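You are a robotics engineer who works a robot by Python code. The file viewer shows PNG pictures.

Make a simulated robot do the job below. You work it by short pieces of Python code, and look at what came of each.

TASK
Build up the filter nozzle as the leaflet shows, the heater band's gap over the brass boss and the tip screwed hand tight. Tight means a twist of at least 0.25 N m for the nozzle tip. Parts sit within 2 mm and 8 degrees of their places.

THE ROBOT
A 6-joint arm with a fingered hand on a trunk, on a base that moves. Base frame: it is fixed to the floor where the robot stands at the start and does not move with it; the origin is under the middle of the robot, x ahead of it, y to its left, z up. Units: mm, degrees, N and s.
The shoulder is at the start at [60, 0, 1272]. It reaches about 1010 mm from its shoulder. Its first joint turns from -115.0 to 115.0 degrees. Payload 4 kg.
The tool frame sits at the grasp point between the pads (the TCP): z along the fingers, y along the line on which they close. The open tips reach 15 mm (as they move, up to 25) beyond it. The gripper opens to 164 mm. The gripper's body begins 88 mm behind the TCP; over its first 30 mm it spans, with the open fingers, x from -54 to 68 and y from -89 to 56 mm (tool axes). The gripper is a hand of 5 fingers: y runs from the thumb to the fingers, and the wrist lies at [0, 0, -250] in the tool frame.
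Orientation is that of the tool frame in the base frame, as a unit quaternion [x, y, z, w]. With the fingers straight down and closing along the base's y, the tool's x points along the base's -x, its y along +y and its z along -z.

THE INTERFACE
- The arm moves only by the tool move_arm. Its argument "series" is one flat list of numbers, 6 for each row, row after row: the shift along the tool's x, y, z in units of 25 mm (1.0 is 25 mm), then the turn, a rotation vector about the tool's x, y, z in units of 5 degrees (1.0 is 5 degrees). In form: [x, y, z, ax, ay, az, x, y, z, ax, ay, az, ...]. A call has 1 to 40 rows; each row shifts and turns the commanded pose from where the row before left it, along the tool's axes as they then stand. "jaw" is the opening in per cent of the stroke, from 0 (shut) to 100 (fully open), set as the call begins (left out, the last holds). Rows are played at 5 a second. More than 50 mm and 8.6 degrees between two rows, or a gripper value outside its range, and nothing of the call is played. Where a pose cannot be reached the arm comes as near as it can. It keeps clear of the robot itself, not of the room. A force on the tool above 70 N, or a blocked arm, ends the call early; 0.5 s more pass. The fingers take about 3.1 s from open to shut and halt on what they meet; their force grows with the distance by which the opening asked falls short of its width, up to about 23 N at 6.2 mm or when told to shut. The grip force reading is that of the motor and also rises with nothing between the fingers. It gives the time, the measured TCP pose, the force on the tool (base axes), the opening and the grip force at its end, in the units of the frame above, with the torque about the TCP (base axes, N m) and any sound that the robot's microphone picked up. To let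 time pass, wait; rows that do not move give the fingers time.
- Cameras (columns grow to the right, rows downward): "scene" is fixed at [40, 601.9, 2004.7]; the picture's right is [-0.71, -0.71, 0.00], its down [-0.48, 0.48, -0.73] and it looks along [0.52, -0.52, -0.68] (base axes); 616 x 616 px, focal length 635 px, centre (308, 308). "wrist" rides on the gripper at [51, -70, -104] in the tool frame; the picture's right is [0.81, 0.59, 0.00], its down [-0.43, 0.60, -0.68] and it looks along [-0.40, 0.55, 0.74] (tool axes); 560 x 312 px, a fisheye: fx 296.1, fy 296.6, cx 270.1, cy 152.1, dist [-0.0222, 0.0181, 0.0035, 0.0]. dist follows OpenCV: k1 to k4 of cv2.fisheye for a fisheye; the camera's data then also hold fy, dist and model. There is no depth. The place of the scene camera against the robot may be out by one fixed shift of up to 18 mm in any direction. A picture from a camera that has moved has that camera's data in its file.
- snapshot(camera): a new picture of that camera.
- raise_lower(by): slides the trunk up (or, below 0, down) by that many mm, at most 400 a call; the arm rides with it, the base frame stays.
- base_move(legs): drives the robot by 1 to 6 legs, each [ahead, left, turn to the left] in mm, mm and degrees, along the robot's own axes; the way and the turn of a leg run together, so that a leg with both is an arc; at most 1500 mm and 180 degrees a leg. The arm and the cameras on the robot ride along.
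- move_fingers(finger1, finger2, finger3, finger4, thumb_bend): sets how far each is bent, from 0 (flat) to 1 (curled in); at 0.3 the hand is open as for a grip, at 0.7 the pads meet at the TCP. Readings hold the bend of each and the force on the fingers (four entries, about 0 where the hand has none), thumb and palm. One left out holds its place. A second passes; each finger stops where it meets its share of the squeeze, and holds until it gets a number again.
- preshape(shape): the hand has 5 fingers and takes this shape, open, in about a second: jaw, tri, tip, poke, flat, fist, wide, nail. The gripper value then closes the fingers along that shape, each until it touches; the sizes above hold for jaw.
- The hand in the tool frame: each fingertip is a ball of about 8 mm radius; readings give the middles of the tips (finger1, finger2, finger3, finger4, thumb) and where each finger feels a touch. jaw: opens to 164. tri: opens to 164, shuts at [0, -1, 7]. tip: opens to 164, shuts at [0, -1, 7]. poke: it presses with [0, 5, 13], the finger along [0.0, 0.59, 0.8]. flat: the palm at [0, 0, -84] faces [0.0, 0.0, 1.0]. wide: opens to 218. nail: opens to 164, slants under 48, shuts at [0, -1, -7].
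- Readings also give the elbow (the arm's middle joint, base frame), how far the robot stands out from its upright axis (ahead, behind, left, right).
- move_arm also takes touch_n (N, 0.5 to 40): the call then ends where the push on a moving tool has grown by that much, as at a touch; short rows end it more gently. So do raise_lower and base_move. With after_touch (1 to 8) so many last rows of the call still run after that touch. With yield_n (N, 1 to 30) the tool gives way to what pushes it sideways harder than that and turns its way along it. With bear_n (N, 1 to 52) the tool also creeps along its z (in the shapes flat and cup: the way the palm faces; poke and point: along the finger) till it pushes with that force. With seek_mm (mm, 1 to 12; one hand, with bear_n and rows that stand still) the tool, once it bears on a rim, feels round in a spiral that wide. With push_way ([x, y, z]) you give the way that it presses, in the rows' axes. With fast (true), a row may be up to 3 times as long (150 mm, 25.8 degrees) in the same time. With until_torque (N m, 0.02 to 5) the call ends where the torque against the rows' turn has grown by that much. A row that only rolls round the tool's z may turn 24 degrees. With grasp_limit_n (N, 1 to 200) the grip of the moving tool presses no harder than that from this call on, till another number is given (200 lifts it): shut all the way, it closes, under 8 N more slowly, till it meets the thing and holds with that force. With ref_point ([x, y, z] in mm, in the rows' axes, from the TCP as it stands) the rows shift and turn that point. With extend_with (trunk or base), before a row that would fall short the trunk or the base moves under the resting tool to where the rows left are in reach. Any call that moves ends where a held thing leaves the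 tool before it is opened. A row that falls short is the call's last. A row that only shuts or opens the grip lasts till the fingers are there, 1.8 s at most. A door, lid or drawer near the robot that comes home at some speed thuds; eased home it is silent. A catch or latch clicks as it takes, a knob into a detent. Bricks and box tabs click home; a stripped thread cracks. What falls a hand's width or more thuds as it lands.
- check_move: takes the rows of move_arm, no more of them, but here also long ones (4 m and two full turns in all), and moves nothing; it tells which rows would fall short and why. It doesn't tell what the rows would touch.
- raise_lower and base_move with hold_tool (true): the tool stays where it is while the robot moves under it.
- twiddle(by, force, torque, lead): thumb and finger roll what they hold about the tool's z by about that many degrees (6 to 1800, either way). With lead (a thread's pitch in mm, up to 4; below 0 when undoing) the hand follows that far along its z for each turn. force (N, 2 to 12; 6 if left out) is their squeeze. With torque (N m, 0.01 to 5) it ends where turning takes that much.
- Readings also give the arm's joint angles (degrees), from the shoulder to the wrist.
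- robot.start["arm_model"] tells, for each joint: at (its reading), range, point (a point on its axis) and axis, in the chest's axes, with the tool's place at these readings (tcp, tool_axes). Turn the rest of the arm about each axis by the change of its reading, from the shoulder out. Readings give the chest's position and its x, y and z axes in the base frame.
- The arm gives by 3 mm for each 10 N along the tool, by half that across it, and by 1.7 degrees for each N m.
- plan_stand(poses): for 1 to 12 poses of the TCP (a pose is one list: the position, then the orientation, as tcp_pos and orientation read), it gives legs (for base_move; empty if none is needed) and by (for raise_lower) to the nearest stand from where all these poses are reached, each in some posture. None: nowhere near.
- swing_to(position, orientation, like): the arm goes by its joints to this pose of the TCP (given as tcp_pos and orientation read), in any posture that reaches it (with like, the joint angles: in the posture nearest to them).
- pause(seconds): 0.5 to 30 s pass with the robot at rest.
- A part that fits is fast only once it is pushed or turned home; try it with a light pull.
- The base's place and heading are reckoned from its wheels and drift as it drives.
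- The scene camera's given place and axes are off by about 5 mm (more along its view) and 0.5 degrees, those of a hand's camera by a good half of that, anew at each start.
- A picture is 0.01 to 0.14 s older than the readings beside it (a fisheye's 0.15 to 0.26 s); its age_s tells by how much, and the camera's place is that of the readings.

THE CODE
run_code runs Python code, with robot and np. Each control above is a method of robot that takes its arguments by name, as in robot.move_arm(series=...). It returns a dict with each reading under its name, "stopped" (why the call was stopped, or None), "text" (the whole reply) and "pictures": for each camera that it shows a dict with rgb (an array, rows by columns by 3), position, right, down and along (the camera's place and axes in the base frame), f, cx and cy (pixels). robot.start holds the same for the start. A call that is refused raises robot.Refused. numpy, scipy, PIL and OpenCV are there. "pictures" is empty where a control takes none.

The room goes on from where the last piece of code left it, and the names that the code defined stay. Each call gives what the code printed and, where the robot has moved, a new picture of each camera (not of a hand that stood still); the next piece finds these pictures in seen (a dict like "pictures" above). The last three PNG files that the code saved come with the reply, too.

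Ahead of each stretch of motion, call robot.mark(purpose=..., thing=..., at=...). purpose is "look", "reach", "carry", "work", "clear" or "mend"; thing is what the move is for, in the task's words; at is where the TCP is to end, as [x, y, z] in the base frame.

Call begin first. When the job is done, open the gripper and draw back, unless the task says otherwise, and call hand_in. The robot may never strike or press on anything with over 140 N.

Request:
begin()

```text
The code runs in /workdir/runs/start0.
time_s: 0.0
tcp_pos: [342.5, -376.4, 1187.6]
orientation: [0.0, 1.0, 0.001, 0.0]
ft_force: [-0.1, 0.4, 0.0]
ft_torque: [0.03, -0.03, 0.02]
finger_gap: 163.7
gripper_force: 0.0
shape: jaw
bend: [0.3, 0.3, 0.3, 0.3, 0.3]
finger forces: [0.0, 0.0, 0.0, 0.0, 0.0, 0.1]
fingertips: [[84.3, -26.7, 7.6], [52.9, 73.4, 6.6], [-52.5, 72.5, 7.0], [-85.3, -28.0, 7.2], [-0.5, -90.3, 6.8]]
joint angles: [53.2, 10.4, 0.0, 110.4, 0.0, 59.2, -143.2]
elbow: [119.6, -80.0, 1612.2]
trunk travel left (down, up): [-800.0, 190.0]
robot x, y, heading: [0.4, -1.2, 0.3]
stands out: [438.0, 308.0, 308.0, 475.0]
chest position: [2.3, -0.6, 1271.2]
chest axes: [[1.0, 0.0, -0.0006], [0.0, 1.0, 0.0003], [0.0006, -0.0003, 1.0]]
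at 0 s; pictures: scene, wrist
```

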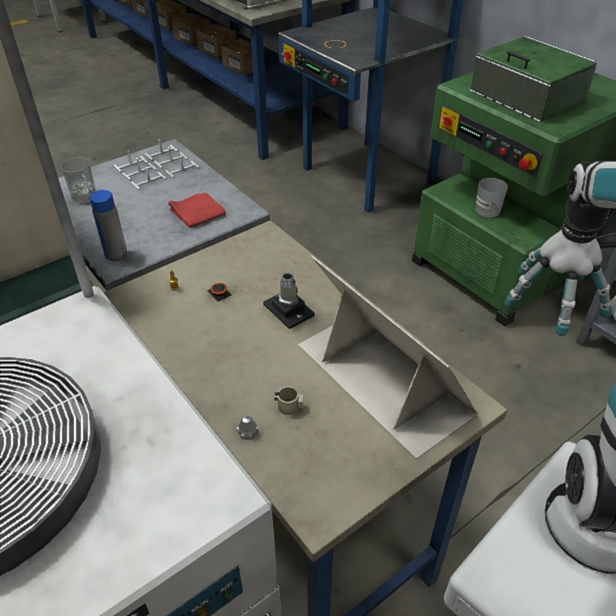

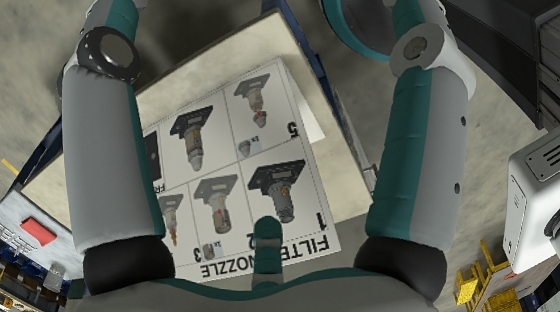

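```python
import numpy as np, cv2
from PIL import Image
s=robot.start
print(s.keys())
for k,v in s['pictures'].items():
    print(k,{a:(b if a!='rgb' else b.shape) for a,b in v.items()})
print(s['arm_model'])
sc=s['pictures']['scene']['rgb']; w=s['pictures']['wrist']['rgb']
Image.fromarray(sc[240:470,140:370]).resize((1150,1150),Image.BICUBIC).save('a.png')
Image.fromarray(np.ascontiguousarray(w[::-1,::-1][10:270,200:440])).resize((1200,1300),Image.BICUBIC).save('b.png')
```

```text
dict_keys(['stopped', 'text', 'time_s', 'tcp_pos', 'orientation', 'ft_force', 'ft_torque', 'finger_gap', 'gripper_force', 'shape', 'bend', 'finger forces', 'fingertips', 'joint angles', 'elbow', 'trunk travel left (down, up)', 'robot x, y, heading', 'stands out', 'chest position', 'chest axes', 'pictures', 'arm_model'])
scene {'position': array([  40. ,  601.9, 2004.7]), 'right': array([-0.7078, -0.7064,  0.    ]), 'down': array([-0.4796,  0.4805, -0.7342]), 'along': array([ 0.5187, -0.5197, -0.6789]), 'f': 634.6, 'cx': 308.0, 'cy': 308.0, 'age_s': 0.026, 'rgb': (616, 616, 3)}
wrist {'position': array([ 289.7, -444.6, 1292. ]), 'right': array([-0.8087,  0.5883,  0.0015]), 'down': array([0.4329, 0.5936, 0.6785]), 'along': array([ 0.3982,  0.5493, -0.7346]), 'f': 296.1, 'cx': 270.1, 'cy': 152.1, 'fy': 296.6, 'dist': array([-0.0222,  0.0181,  0.0035,  0.    ]), 'model': 'fisheye', 'age_s': 0.183, 'rgb': (312, 560, 3)}
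{'at': [53.2, 10.35, 0.0, 110.44, -0.01, 59.2, -143.19], 'range': [[-112.0, 112.0], [-18.0, 155.0], [0.0, 0.0], [2.0, 147.0], [-164.0, 164.0], [-81.0, 81.0], [-172.0, 172.0]], 'point': [[59.3, 0.4, -99.6], [59.3, 0.4, 0.4], [70.6, -14.8, 104.5], [120.0, -80.9, 340.4], [198.6, -185.9, 307.8], [340.1, -375.0, 167.2], [340.2, -375.0, 97.2]], 'axis': [[0.0006, -0.0003, -1.0], [0.8007, 0.5991, 0.0002], [0.0, 0.0, 0.0], [0.8007, 0.5991, 0.0002], [0.5149, -0.688, -0.5114], [0.8007, 0.5991, 0.0002], [0.0005, -0.0005, -1.0]], 'slides': [False, False, False, False, False, False, False], 'tcp': [340.3, -375.1, -82.8], 'tool_axes': [[-1.0, 0.0, -0.0005], [0.0, 1.0, -0.0005], [0.0005, -0.0005, -1.0]]}
at 0 s; pictures: a.png, b.png
```

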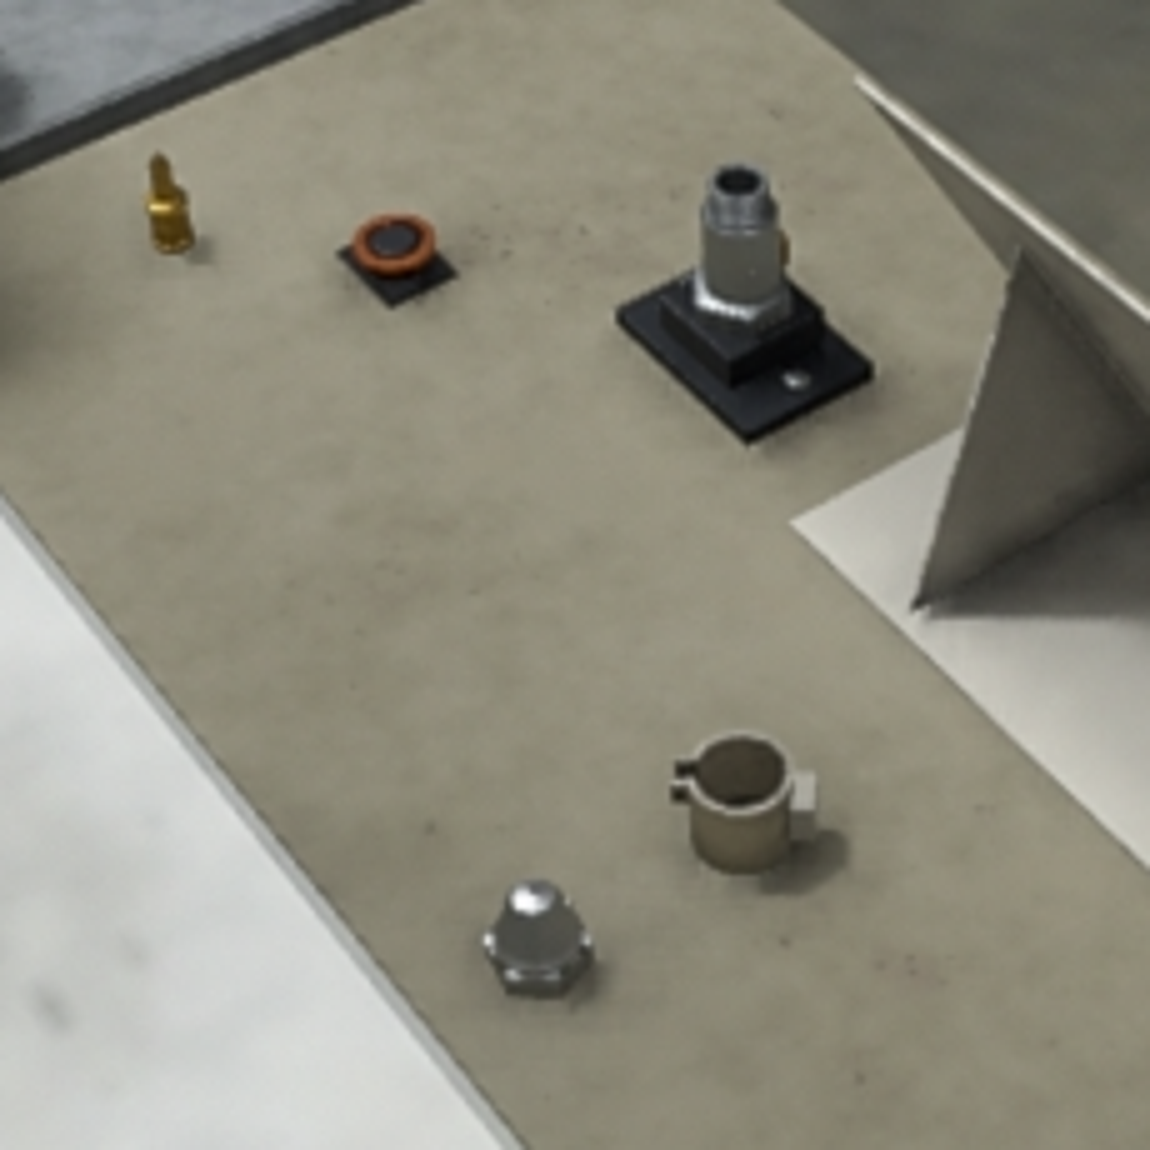

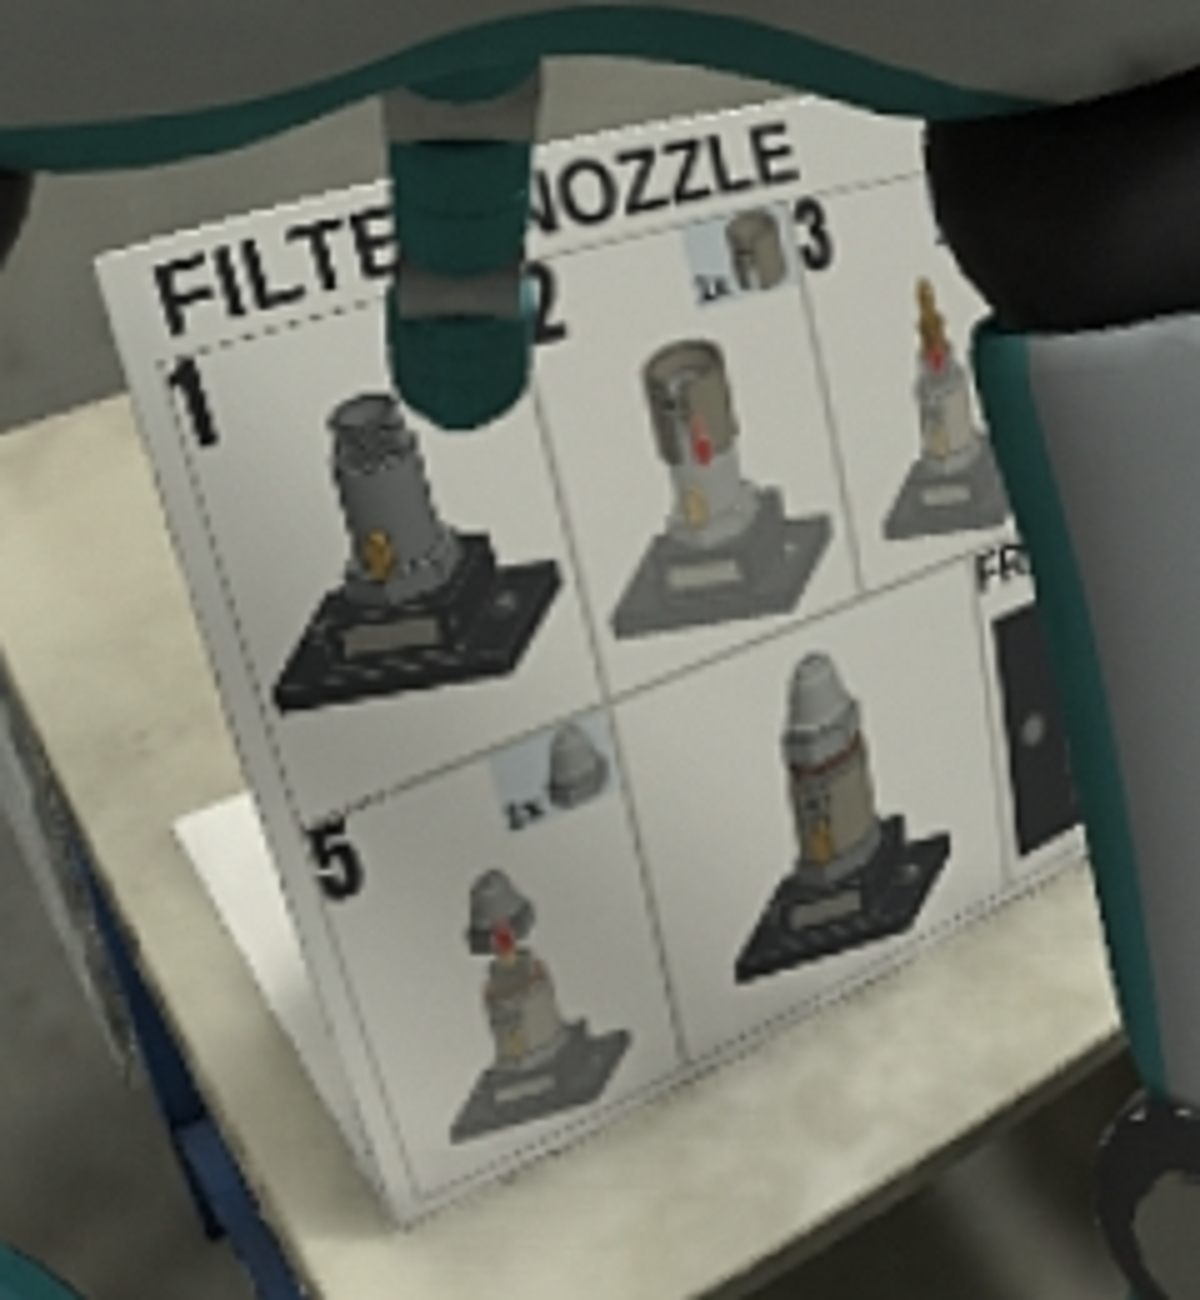

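```python
from scipy.spatial.transform import Rotation as Rot
from scipy.optimize import least_squares
def ray(c,u,v):
    if c.get('model')=='fisheye':
        x=(u-c['cx'])/c['f']; y=(v-c['cy'])/c['fy']; td=np.hypot(x,y); k=c['dist']; t=td
        for _ in range(20):
            f=t*(1+k[0]*t**2+k[1]*t**4+k[2]*t**6+k[3]*t**8)-td
            t-=f/(1+3*k[0]*t**2+5*k[1]*t**4+7*k[2]*t**6+9*k[3]*t**8)
        s_=np.sin(t)/max(td,1e-9); d=np.array([x*s_,y*s_,np.cos(t)])
    else:
        d=np.array([(u-c['cx'])/c['f'],(v-c['cy'])/c['f'],1.])
    D=d[0]*np.array(c['right'])+d[1]*np.array(c['down'])+d[2]*np.array(c['along'])
    return np.array(c['position'],float),D/np.linalg.norm(D)
def proj(c,P):
    P=np.atleast_2d(np.array(P,float))-np.array(c['position'])
    x=P@np.array(c['right']);y=P@np.array(c['down']);z=P@np.array(c['along'])
    if c.get('model')=='fisheye':
        r=np.hypot(x,y);t=np.arctan2(r,z);k=c['dist']
        td=t*(1+k[0]*t**2+k[1]*t**4+k[2]*t**6+k[3]*t**8)
        o=np.stack([c['cx']+c['f']*td*x/np.maximum(r,1e-9),c['cy']+c['fy']*td*y/np.maximum(r,1e-9)],1)
    else:
        o=np.stack([c['cx']+c['f']*x/z,c['cy']+c['f']*y/z],1)
    return o[0] if len(o)==1 else o
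def atz(c,u,v,z):
    o,d=ray(c,u,v); return o+d*(z-o[2])/d[2]
def tri(*obs):
    A=np.zeros((3,3));b=np.zeros(3);R=[]
    for c,u,v in obs:
        o,d=ray(c,u,v);M=np.eye(3)-np.outer(d,d);A+=M;b+=M@o;R.append((o,M))
    P=np.linalg.solve(A,b)
    return P,[float(np.linalg.norm(M@(P-o))) for o,M in R]
def crop(c,x0,y0,x1,y1,k,name,grid=True,pts=None,gamma=1.0,step=10):
    im=c['rgb'][y0:y1,x0:x1]
    if gamma!=1: im=(255*(im/255.)**gamma).astype(np.uint8)
    im=cv2.resize(np.ascontiguousarray(im),None,fx=k,fy=k,interpolation=cv2.INTER_CUBIC)
    if grid:
        for x in range((x0//step+1)*step,x1,step):
            X=int((x-x0+.5)*k); cv2.line(im,(X,0),(X,8),(255,255,0),1); cv2.putText(im,str(x),(X-12,20),0,.38,(255,255,0),1)
        for y in range((y0//step+1)*step,y1,step):
            Y=int((y-y0+.5)*k); cv2.line(im,(0,Y),(8,Y),(255,255,0),1); cv2.putText(im,str(y),(10,Y+4),0,.38,(255,255,0),1)
    if pts is not None:
        for p in np.atleast_2d(pts):
            cv2.circle(im,(int(round((p[0]-x0+.5)*k)),int(round((p[1]-y0+.5)*k))),1,(0,255,0),-1)
    Image.fromarray(im).save(name)
S0=s['pictures']['scene'];W0=s['pictures']['wrist']
crop(S0,280,230,530,480,5,'a.png')
crop(W0,130,0,400,300,4,'b.png',step=20)
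print(np.round(Rot.from_quat(s['orientation']).as_matrix(),3))
```

```text
[[-1.     0.     0.   ]
 [ 0.     1.     0.002]
 [ 0.     0.002 -1.   ]]
at 0 s; pictures: a.png, b.png
```

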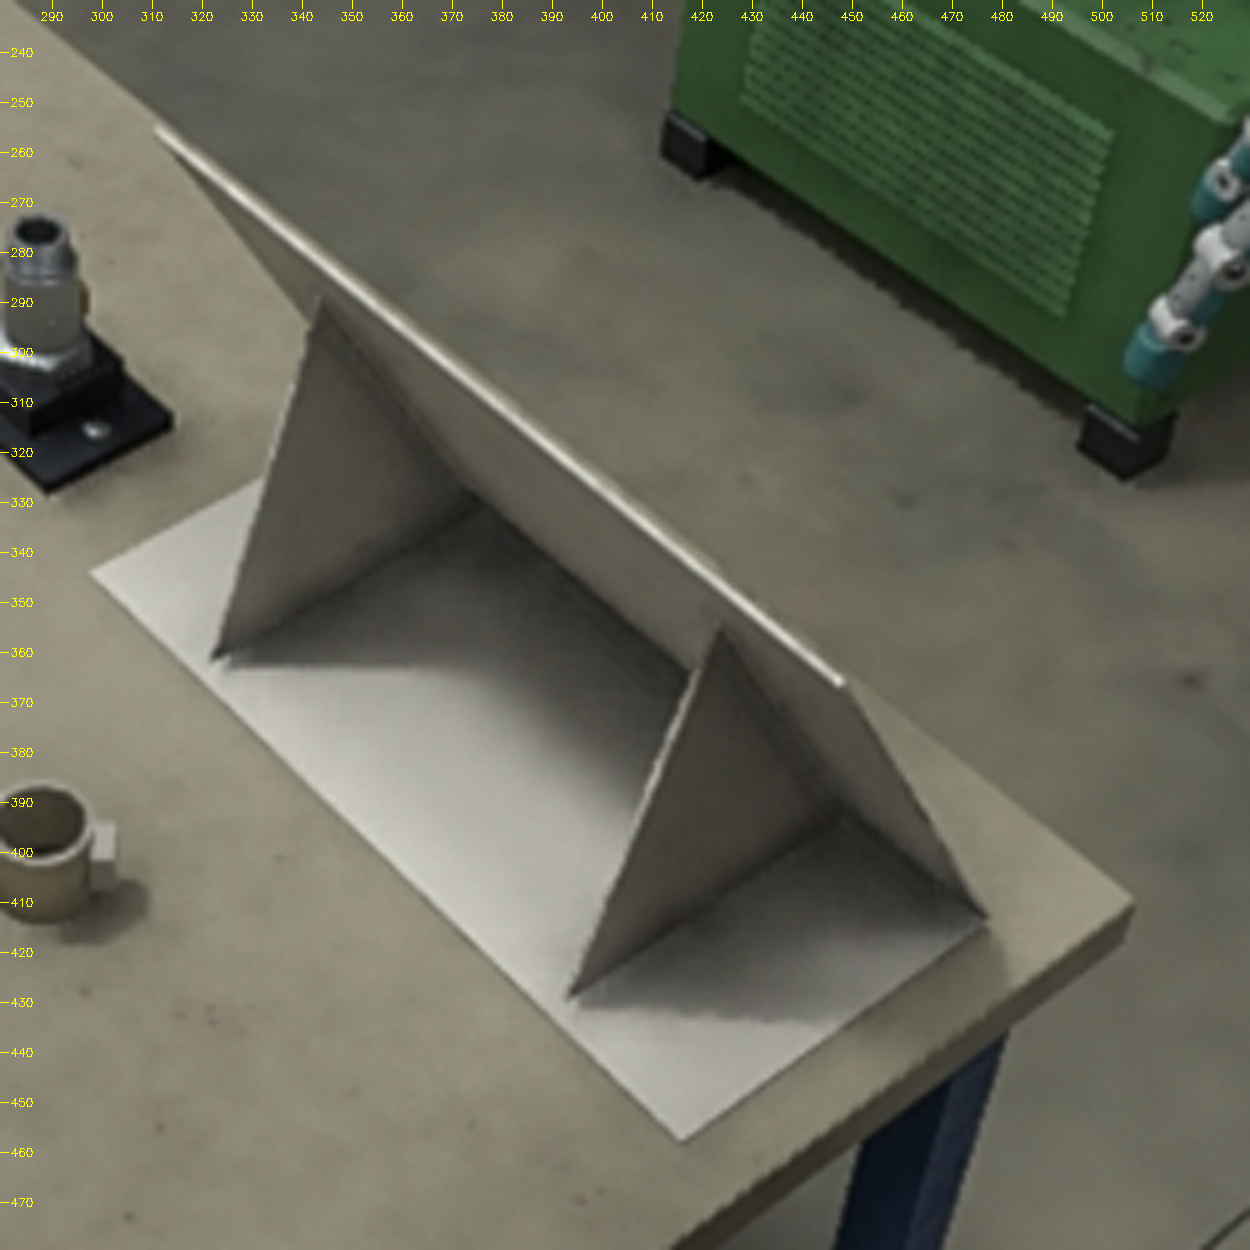

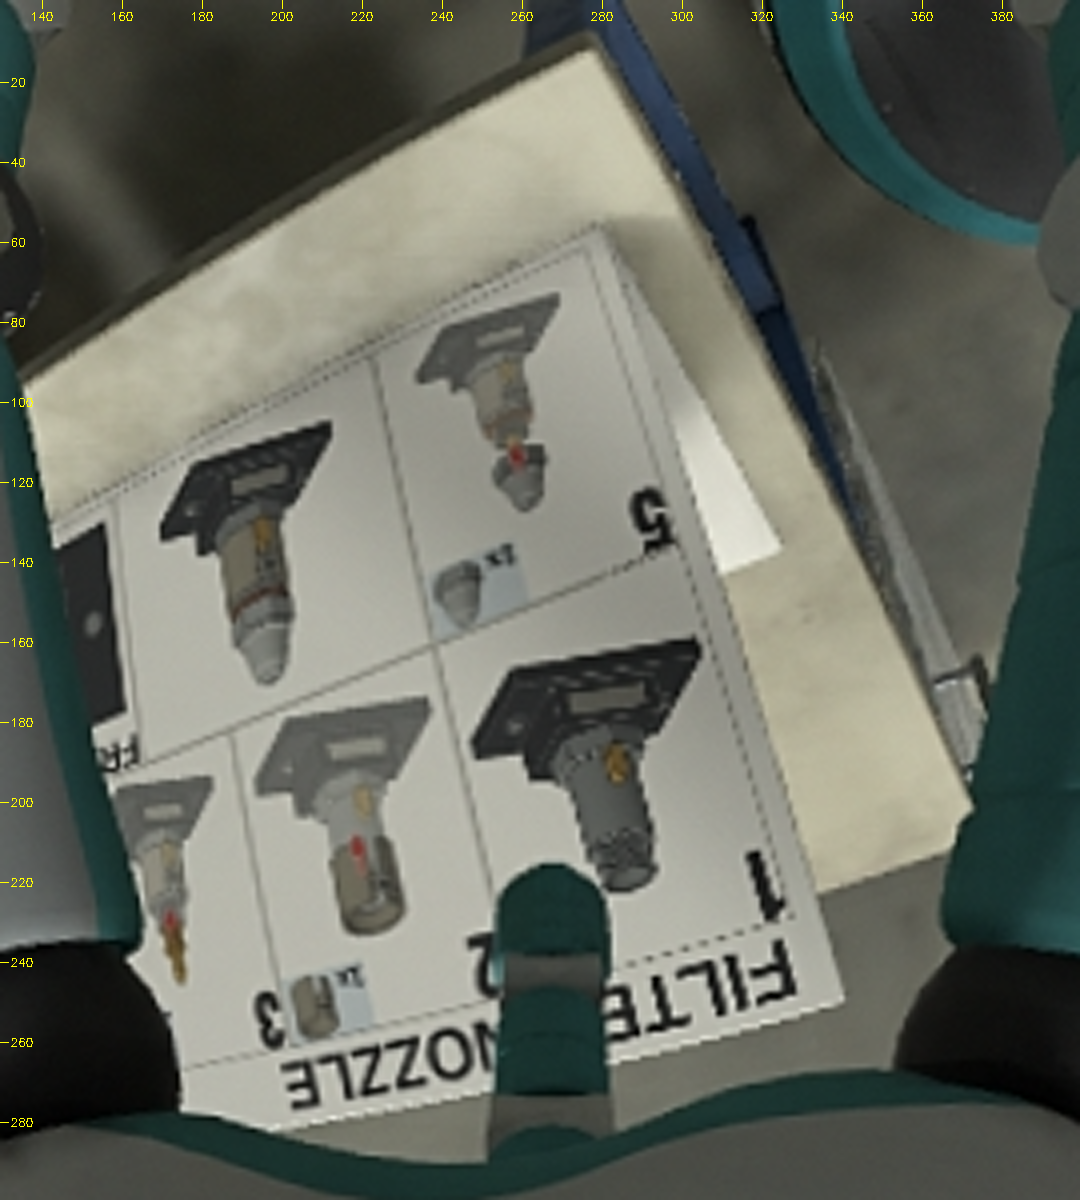

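```python
for n,a,b in [('table corner',(506.5,410),(277.5,11.5)),('leaf bottom',(477.5,413),(279.5,55.5)),('leaf top',(448.5,366),(340.5,249.5)),('base corner',(416,458),(325,136.5))]:
    print(n,tri((S0,*a),(W0,*b)))
for z in (850,870,890):
    print(z)
    for n,uv in [('band',(288,409)),('tip',(247.5,434)),('filter',(174.5,288)),('oring',(219.5,293)),('plate c',(289.5,328)),('plate r',(314.5,315)),('plate l',(263,304.5)),('tabcorn',(314,556)),('tabfar',(270,221))]:
        print(' ',n,atz(S0,*uv,z).round(0))
```

```text
table corner (array([ 351.50616311, -343.2217157 ,  869.37822889]), [2.1740678395608173, 2.174067839560674])
leaf bottom (array([ 390.03597007, -285.17448672,  875.19730216]), [3.047144947597532, 3.0471449475977677])
leaf top (array([ 409.77966183, -140.24114538, 1126.47231267]), [4.4177997383920244, 4.417799738391979])
base corner (array([415.85088034, -98.77982092, 869.02959141]), [3.4936140063298535, 3.4936140063299344])
850
  band [714.  -9. 850.]
  tip [727. 102. 850.]
  filter [1242.  -78.  850.]
  oring [1137. -153.  850.]
  plate c [ 902. -194.  850.]
  plate r [ 891. -275.  850.]
  plate l [1018. -206.  850.]
  tabcorn [428. 197. 850.]
  tabfar [1292. -483.  850.]
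870
  band [703.   2. 870.]
  tip [716. 111. 870.]
  filter [1221.  -66.  870.]
  oring [1118. -140.  870.]
  plate c [ 887. -180.  870.]
  plate r [ 876. -260.  870.]
  plate l [1001. -192.  870.]
  tabcorn [421. 204. 870.]
  tabfar [1270. -464.  870.]
890
  band [691.  12. 890.]
  tip [704. 119. 890.]
  filter [1201.  -55.  890.]
  oring [1099. -127.  890.]
  plate c [ 872. -167.  890.]
  plate r [ 861. -244.  890.]
  plate l [ 984. -178.  890.]
  tabcorn [415. 211. 890.]
  tabfar [1248. -445.  890.]
at 0 s; pictures: none, as the robot has not moved
```

```python
for n,uv,z in [('green foot1',(419,265),0),('green foot2',(505,325),0),('rack leg',(582,343),0),('blue leg',(370,211),0),('tab leg R',(431,585),0),('base corner z300',(447,597),300),('base corner z200',(447,597),200),('base corner z400',(447,597),400),('base fr',(572,443),300),('base fr',(572,443),400),('side table',(270,216),880),('side table2',(108,284),880),('white',(270,503),1000),('white',(104,291),1000)]:
    print(n,atz(S0,*uv,z).round(0))
def Rz(a): return Rot.from_euler('z',a,degrees=True)
RD=Rot.from_quat([0,1,0,0])
def down(yaw): return Rz(yaw)*RD
P=dict(band=[703,2,895],tip=[716,111,885],filt=[1221,-66,900],oring=[1118,-140,890],body=[938,-226,1000])
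for names in (['band','tip','filt','oring','body'],['band','filt','oring','body'],['tip','body'],['filt','oring','body']):
    r=robot.plan_stand(poses=[list(map(float,P[n]))+list(down(0).as_quat()) for n in names]); print(names,r['text'])
crop(S0,400,100,616,616,2,'a.png',step=20,gamma=.7)
crop(W0,0,0,560,312,2,'b.png',step=20,gamma=.6)
```

```text
green foot1 [ 1402. -1551.     0.]
green foot2 [  861. -1482.     0.]
rack leg [  560. -1622.     0.]
blue leg [ 1890. -1741.     0.]
tab leg R [ 385. -295.    0.]
base corner z300 [ 284. -165.  300.]
base corner z200 [ 299. -210.  200.]
base corner z400 [ 270. -120.  400.]
base fr [ 289. -850.  300.]
base fr [ 275. -765.  400.]
side table [1279. -473.  880.]
side table2 [1353.   57.  880.]
white [ 500.  236. 1000.]
white [1197.  136. 1000.]
['band', 'tip', 'filt', 'oring', 'body'] legs: [[750.0, -525.0, 0.0], [0.0, 0.0, 30.0]]
by: 0.0
['band', 'filt', 'oring', 'body'] legs: [[750.0, -525.0, 0.0], [0.0, 0.0, 30.0]]
by: 0.0
['tip', 'body'] legs: [[675.0, -525.0, 0.0], [0.0, 0.0, 15.0]]
by: 0.0
['filt', 'oring', 'body'] legs: [[900.0, -600.0, 0.0]]
by: 0.0
at 0 s; pictures: scene, wrist, a.png, b.png
```

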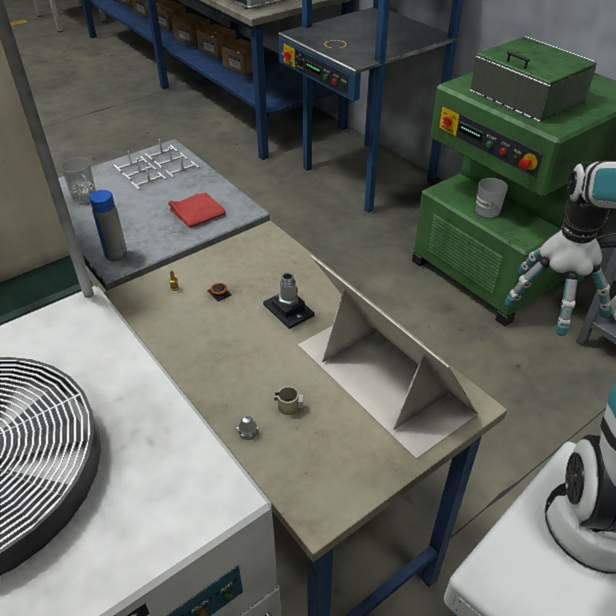

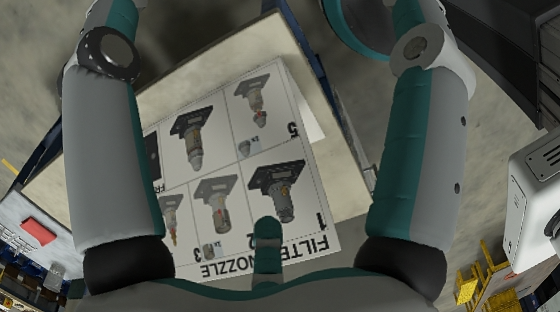

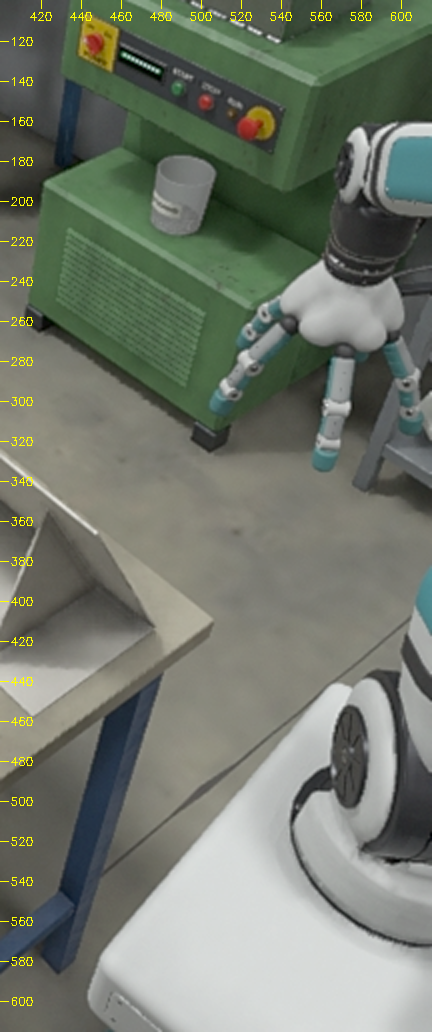

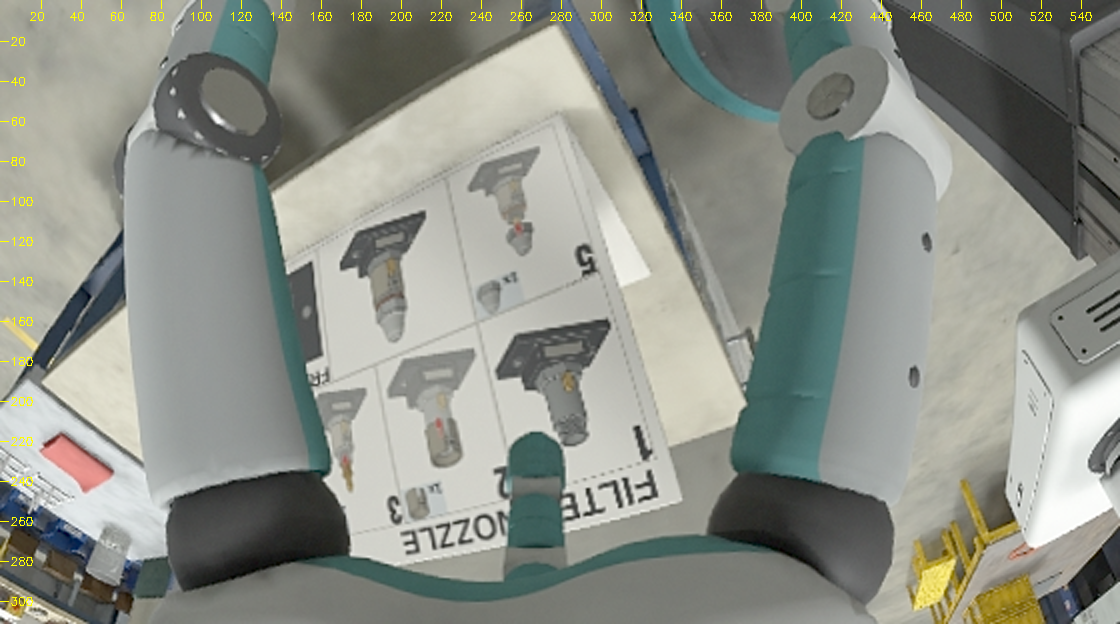

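```python
def brief(r):
    return {k:r.get(k) for k in ('stopped','time_s','tcp_pos','orientation','ft_force','ft_torque','finger_gap','gripper_force')}
robot.mark(purpose='reach',thing='heater band',at=[897,-425,1188])
r=robot.base_move(legs=[[-10,-310,0],[-20,-576,82.5],[24,-154,0]])
print(r['text']); last=r
```

```text
time_s: 7.2
tcp_pos: [908.2, -444.5, 1187.2]
orientation: [-0.648, 0.762, 0.0, -0.002]
ft_force: [0.0, -0.4, -0.3]
ft_torque: [-0.05, -0.02, 0.03]
finger_gap: 163.7
gripper_force: 0.0
shape: jaw
bend: [0.3, 0.3, 0.3, 0.3, 0.3]
finger forces: [0.0, 0.0, 0.0, 0.0, 0.1, 0.0]
fingertips: [[84.3, -26.7, 7.6], [52.9, 73.4, 6.6], [-52.5, 72.5, 7.0], [-85.3, -28.0, 7.2], [-0.5, -90.3, 6.8]]
joint angles: [53.2, 10.4, 0.0, 110.4, 0.0, 59.2, -143.2]
elbow: [582.0, -613.0, 1613.0]
trunk travel left (down, up): [-800.0, 190.0]
robot x, y, heading: [483.6, -722.0, 81.1]
stands out: [438.0, 335.0, 308.0, 475.0]
chest position: [482.8, -720.7, 1272.4]
chest axes: [[0.1605, 0.987, -0.0006], [-0.987, 0.1605, 0.0008], [0.0009, 0.0005, 1.0]]
cut short: leg 2
at 7 s; pictures: scene, wrist
```

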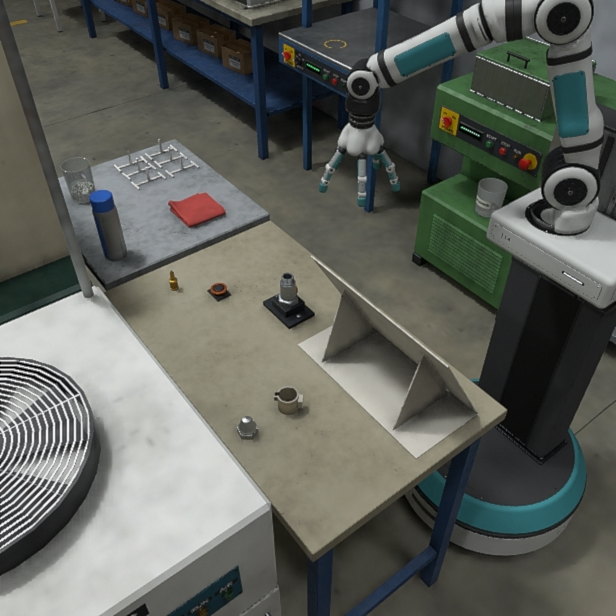

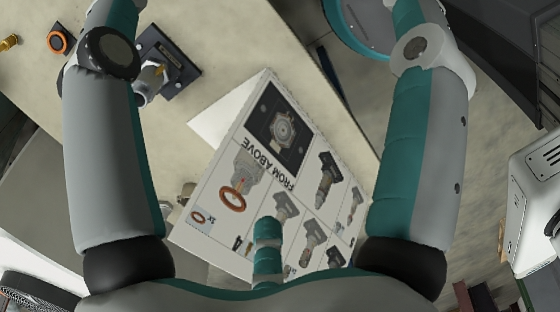

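```python
print(last['stopped'])
W1=seen['wrist'];S1=seen['scene']
print({a:b for a,b in W1.items() if a!='rgb'}); print({a:b for a,b in S1.items() if a!='rgb'})
# rectify the leaflet
A,_=tri((S0,448.5,366),(W0,340.5,249.5)); B,_=tri((S0,477.5,413),(W0,279.5,55.5))
C,e=tri((S1,311,255.5),(W1,167,240)); print(A,B,C,e)
def rect(c,O,ex,ey,w,h,k):
    gx,gy=np.meshgrid(np.arange(int(w*k))/k,np.arange(int(h*k))/k)
    P=O+gx[...,None]*ex+gy[...,None]*ey
    uv=proj(c,P.reshape(-1,3)).reshape(gx.shape+(2,)).astype(np.float32)
    return cv2.remap(c['rgb'],uv[...,0],uv[...,1],cv2.INTER_CUBIC)
ex=(C-A)/np.linalg.norm(C-A); ey=(B-A)/np.linalg.norm(B-A)
Image.fromarray(rect(W1,A-10*ex-10*ey,ex,ey,470,330,3)).save('a.png')
crop(W1,0,0,240,140,5,'b.png',gamma=.8)
crop(W1,270,0,450,170,5,'c.png',gamma=.6)
```

```text
None
{'position': array([ 968.7, -506.2, 1291.9]), 'right': array([-0.7098, -0.7044,  0.0013]), 'down': array([-0.517 ,  0.522 ,  0.6783]), 'along': array([-0.4785,  0.4808, -0.7347]), 'f': 296.1, 'cx': 270.1, 'cy': 152.1, 'fy': 296.6, 'dist': array([-0.0222,  0.0181,  0.0035,  0.    ]), 'model': 'fisheye', 'age_s': 0.178}
{'position': array([  39.8,  601.5, 2004.7]), 'right': array([-0.7078, -0.7064,  0.    ]), 'down': array([-0.4796,  0.4805, -0.7342]), 'along': array([ 0.5187, -0.5197, -0.6789]), 'f': 634.6, 'cx': 308.0, 'cy': 308.0, 'age_s': 0.022}
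[ 409.77966183 -140.24114538 1126.47231267] [ 390.03597007 -285.17448672  875.19730216] [ 839.93221514 -204.40853321 1118.42372013] [4.069102568742477, 4.0691025687422435]
at 7 s; pictures: a.png, b.png, c.png
```

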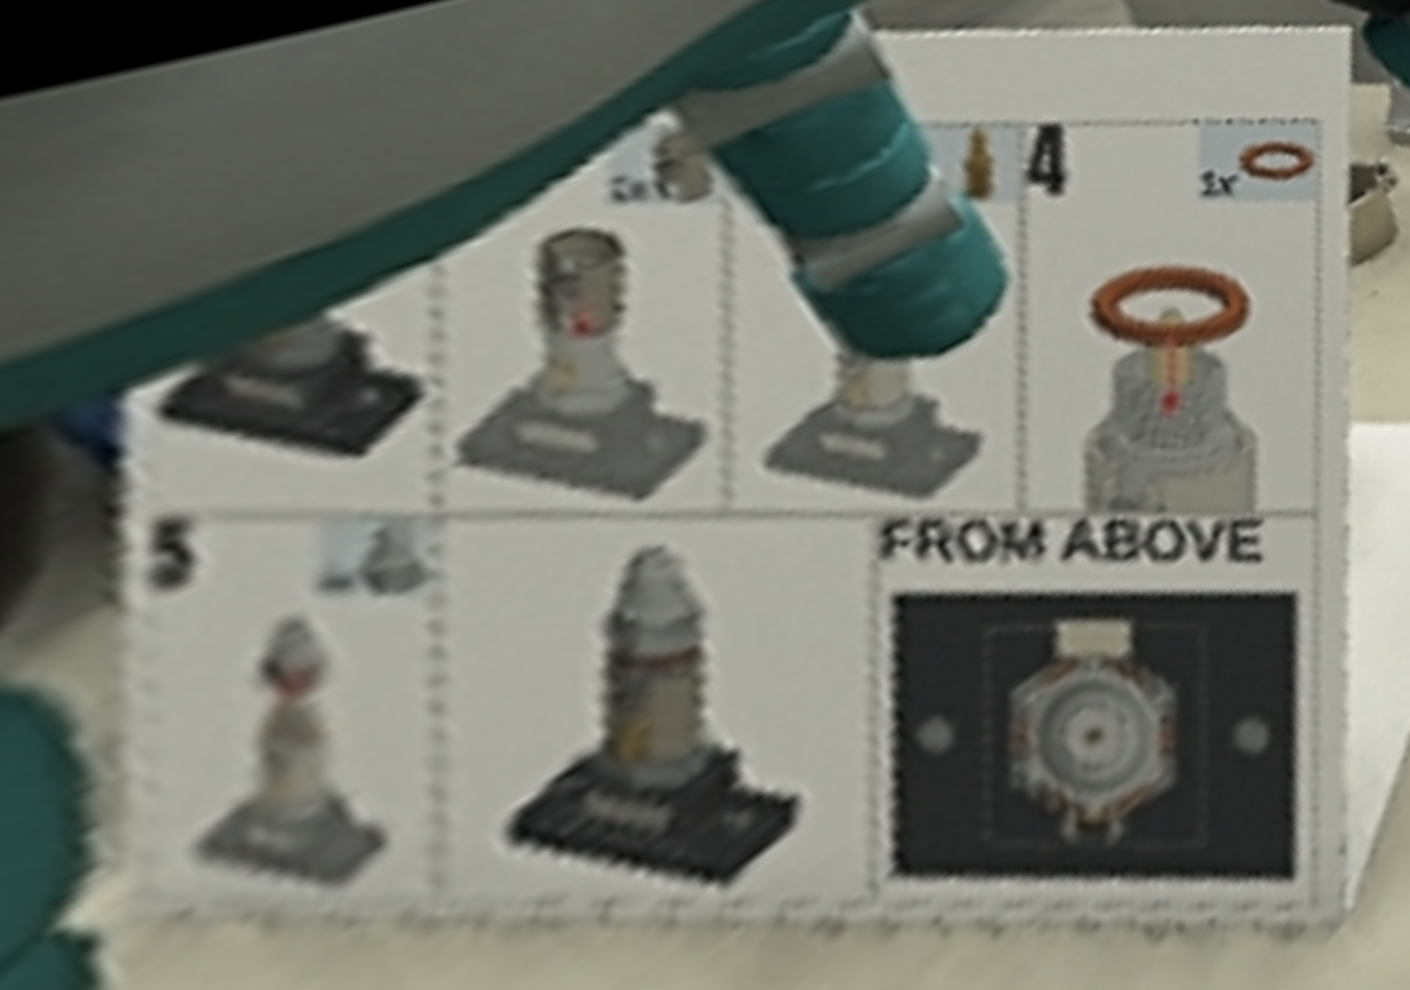

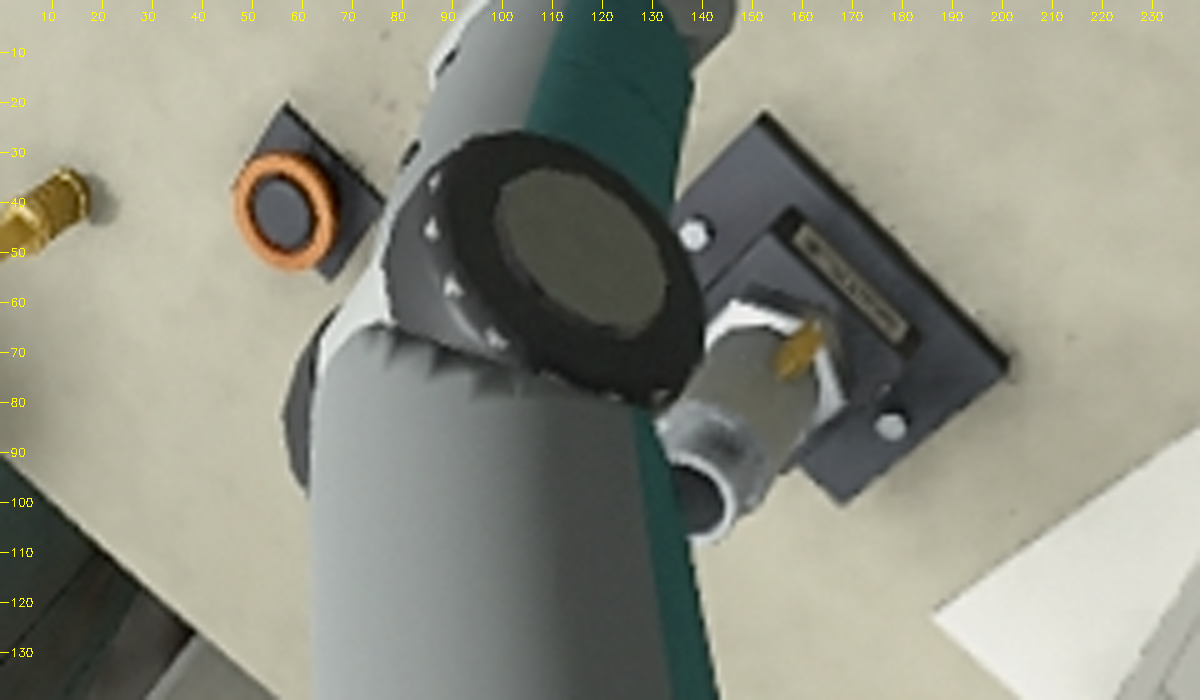

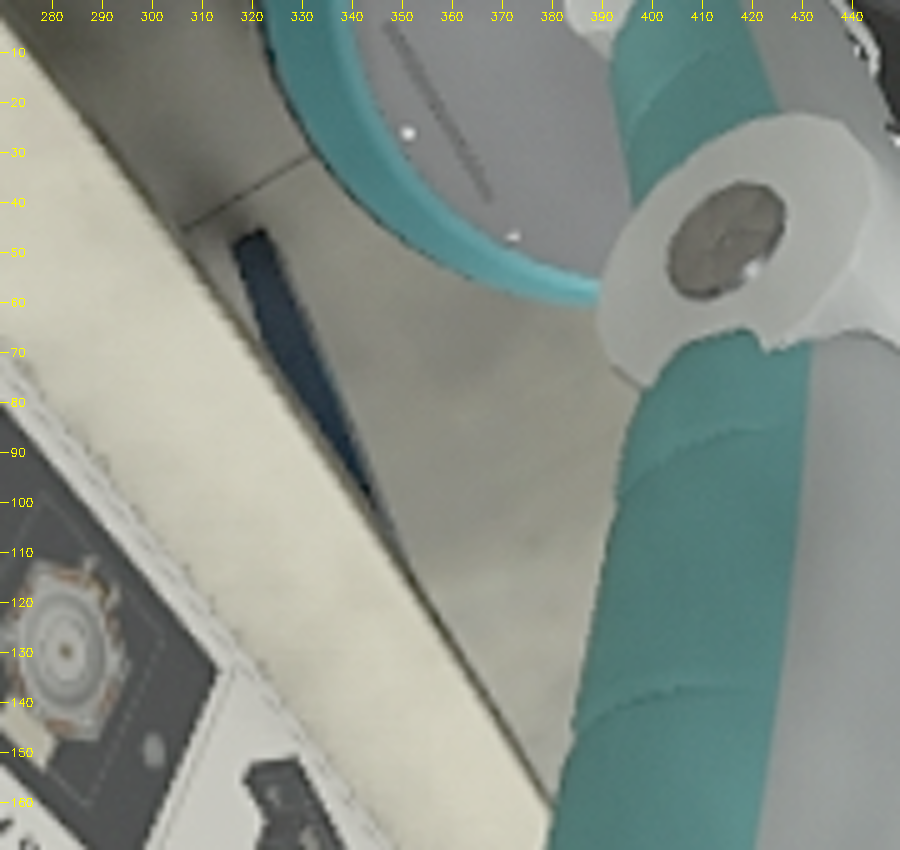

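```python
Z=870
print('table edge',[atz(W1,*p,Z).round(0) for p in [(270,3.5),(306,46),(349,111),(380,160)]])
for n,a,b in [('plate near-left top',(314.5,313.5),(201.5,72.5)),('plate far-left top',(289.5,326.5),(168.5,100)),('screw',(299,315.5),(177.8,84.7)),('ring',(218.7,288.3),(56.5,41.8)),('leafbase corner',(297.5,344),(186,121.5)),('bore',(287.3,276),(137,99))]:
    print(n,tri((S1,*a),(W1,*b)))
print('leaf bottom right',atz(W1,266,67,Z))
for p in [(152.5,22),(201.5,72.5),(168.5,100)]: print(atz(W1,*p,878).round(1))
c=np.array([483.6,-722]);h=np.radians(81.1)
def rob(x,y,z): return [c[0]+x*np.cos(h)-y*np.sin(h),c[1]+x*np.sin(h)+y*np.cos(h),z]
pts=[rob(170,y,z) for y in np.linspace(-190,190,20) for z in (1130,1060)]+[rob(308*np.cos(a),308*np.sin(a),100) for a in np.linspace(0,6.28,60)]+[rob(60,y,z) for y in (-100,100) for z in np.linspace(300,1050,20)]
crop(S1,380,150,616,580,3,'a.png',pts=proj(S1,pts),step=20,gamma=.7)
crop(S1,300,50,420,220,7,'b.png')
```

```text
table edge [array([ 895., -432.,  870.]), array([ 809., -424.,  870.]), array([ 664., -399.,  870.]), array([ 514., -376.,  870.])]
plate near-left top (array([ 891.02681015, -271.64636768,  858.49433221]), [2.898884674656599, 2.898884674656447])
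plate far-left top (array([ 902.42622978, -189.35078925,  860.86357158]), [4.480792936116826, 4.480792936116791])
screw (array([ 908.7232908 , -230.92534818,  867.30146176]), [3.6711179373474865, 3.6711179373476392])
ring (array([1142.2527924 , -153.40310119,  867.10502674]), [3.484408092656129, 3.4844080926560297])
leafbase corner (array([ 848.48013454, -165.42862436,  852.63381611]), [4.297304184178759, 4.297304184178789])
bore (array([ 955.82265674, -238.55087834,  969.00632045]), [2.486499766114262, 2.4864997661141017])
leaf bottom right [ 826.35404526 -354.38176034  870.        ]
[1008.4 -298.8  878. ]
[ 896.7 -280.4  878. ]
[ 908.4 -198.9  878. ]
at 7 s; pictures: a.png, b.png
```

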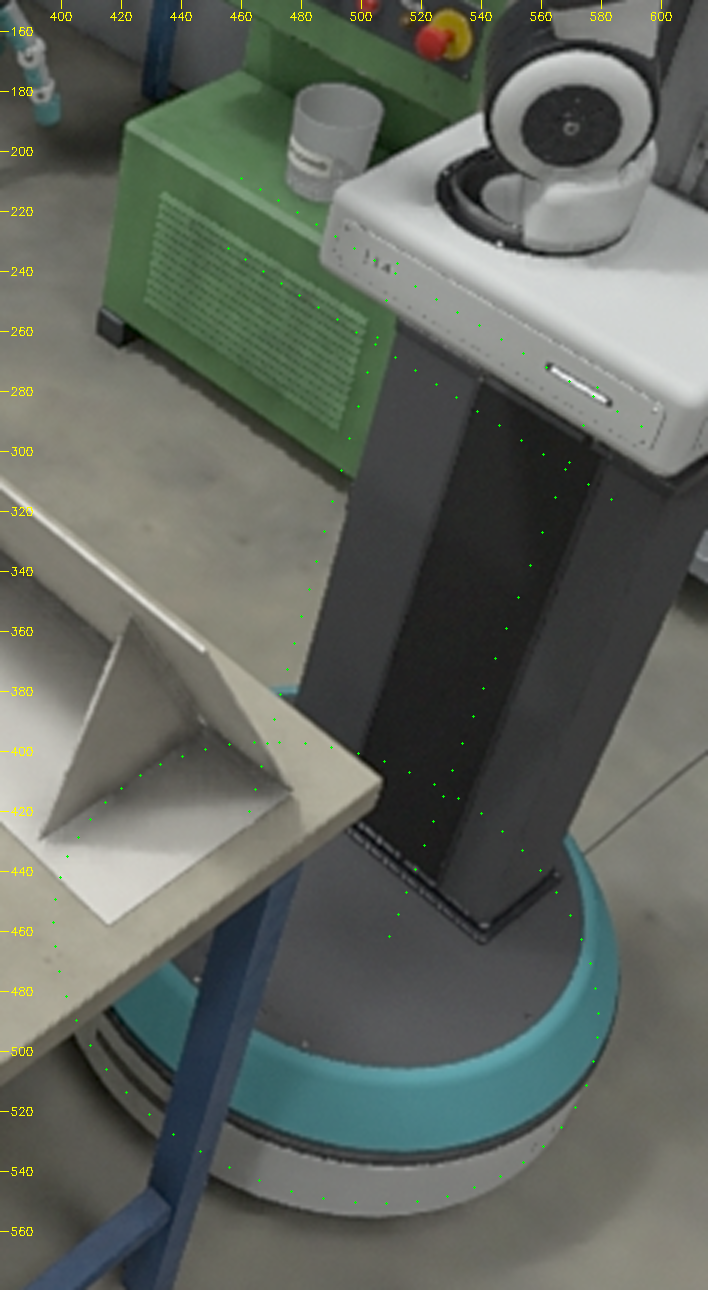

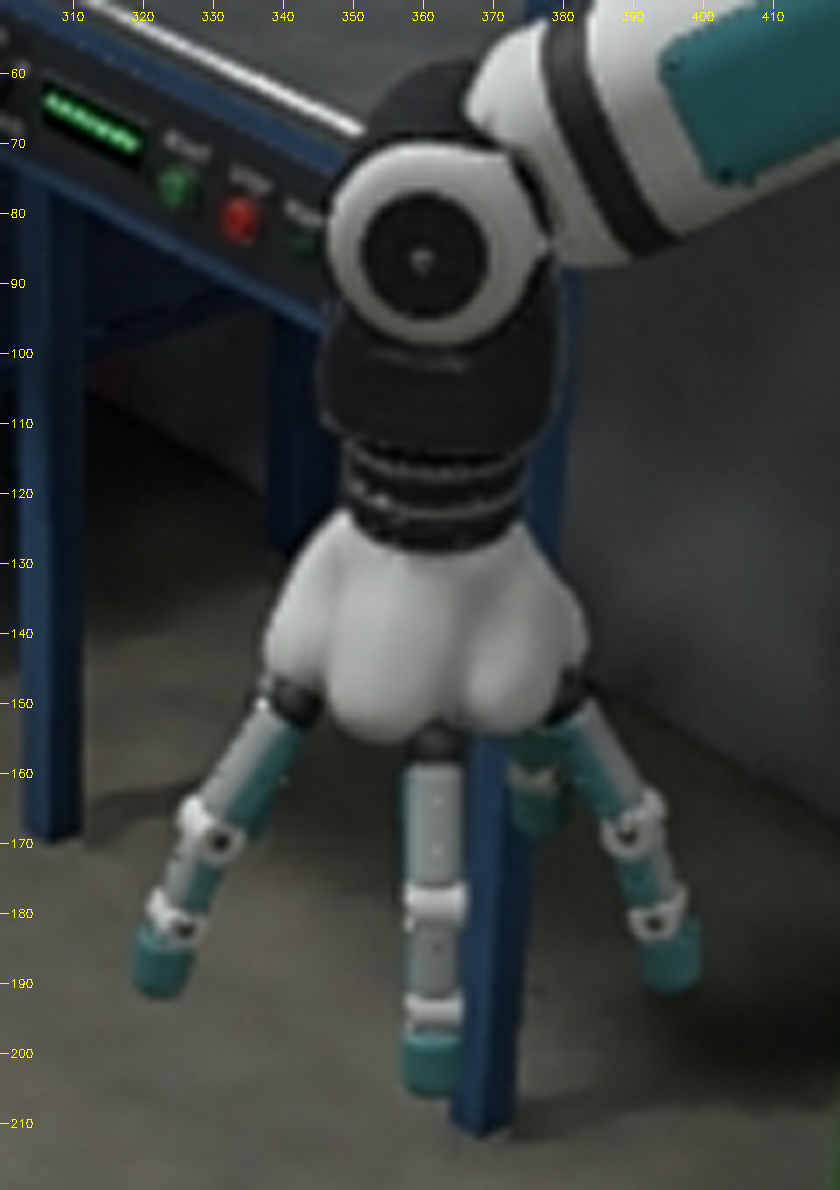

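```python
robot.mark(purpose='reach',thing='heater band',at=[1313,-360,1187])
r=robot.base_move(legs=[[146,-387,0]])
print(r['text']); last=r
```

```text
time_s: 10.1
tcp_pos: [1317.8, -363.2, 1187.6]
orientation: [-0.647, 0.762, 0.0, -0.002]
ft_force: [0.0, -0.3, 0.0]
ft_torque: [0.01, 0.03, -0.02]
finger_gap: 163.7
gripper_force: 0.0
shape: jaw
bend: [0.3, 0.3, 0.3, 0.3, 0.3]
finger forces: [0.1, 0.0, 0.1, 0.0, 0.1, 0.0]
fingertips: [[84.3, -26.7, 7.6], [52.9, 73.4, 6.6], [-52.5, 72.5, 7.0], [-85.3, -28.0, 7.2], [-0.5, -90.3, 6.8]]
joint angles: [53.2, 10.4, 0.0, 110.4, 0.0, 59.2, -143.2]
elbow: [991.3, -535.5, 1611.0]
trunk travel left (down, up): [-800.0, 190.0]
robot x, y, heading: [890.1, -640.4, 80.6]
stands out: [438.0, 332.0, 308.0, 475.0]
chest position: [892.5, -639.5, 1270.3]
chest axes: [[0.1621, 0.9868, -0.0006], [-0.9868, 0.1621, 0.0006], [0.0007, 0.0005, 1.0]]
at 10 s; pictures: scene, wrist
```

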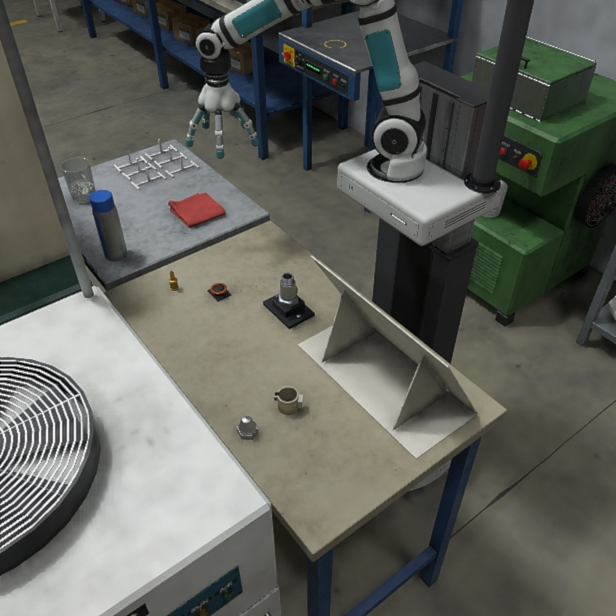

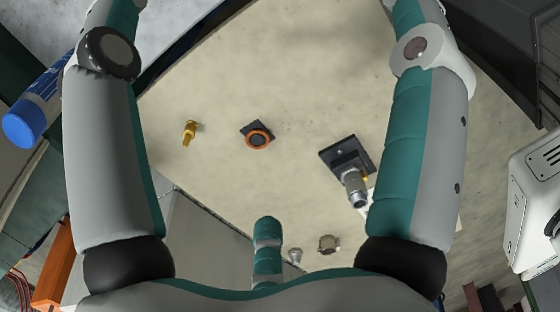

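```python
W2=seen['wrist'];S2=seen['scene']
print({a:b for a,b in W2.items() if a!='rgb'}); print({a:b for a,b in S2.items() if a!='rgb'})
crop(W2,170,105,290,165,10,'a.png',gamma=.8)
crop(W2,280,125,390,275,8,'b.png',gamma=.7)
crop(S2,225,375,315,445,13,'c.png',gamma=.8,step=5)
```

```text
{'position': array([1378.7, -425. , 1291.6]), 'right': array([-7.122e-01, -7.020e-01, -4.000e-04]), 'down': array([-0.5163,  0.5233,  0.678 ]), 'along': array([-0.4758,  0.4831, -0.7351]), 'f': 296.1, 'cx': 270.1, 'cy': 152.1, 'fy': 296.6, 'dist': array([-0.0222,  0.0181,  0.0035,  0.    ]), 'model': 'fisheye', 'age_s': 0.186}
{'position': array([  39.8,  601.5, 2004.7]), 'right': array([-0.7078, -0.7064,  0.    ]), 'down': array([-0.4796,  0.4805, -0.7342]), 'along': array([ 0.5187, -0.5197, -0.6789]), 'f': 634.6, 'cx': 308.0, 'cy': 308.0, 'age_s': 0.029}
at 10 s; pictures: a.png, b.png, c.png
```

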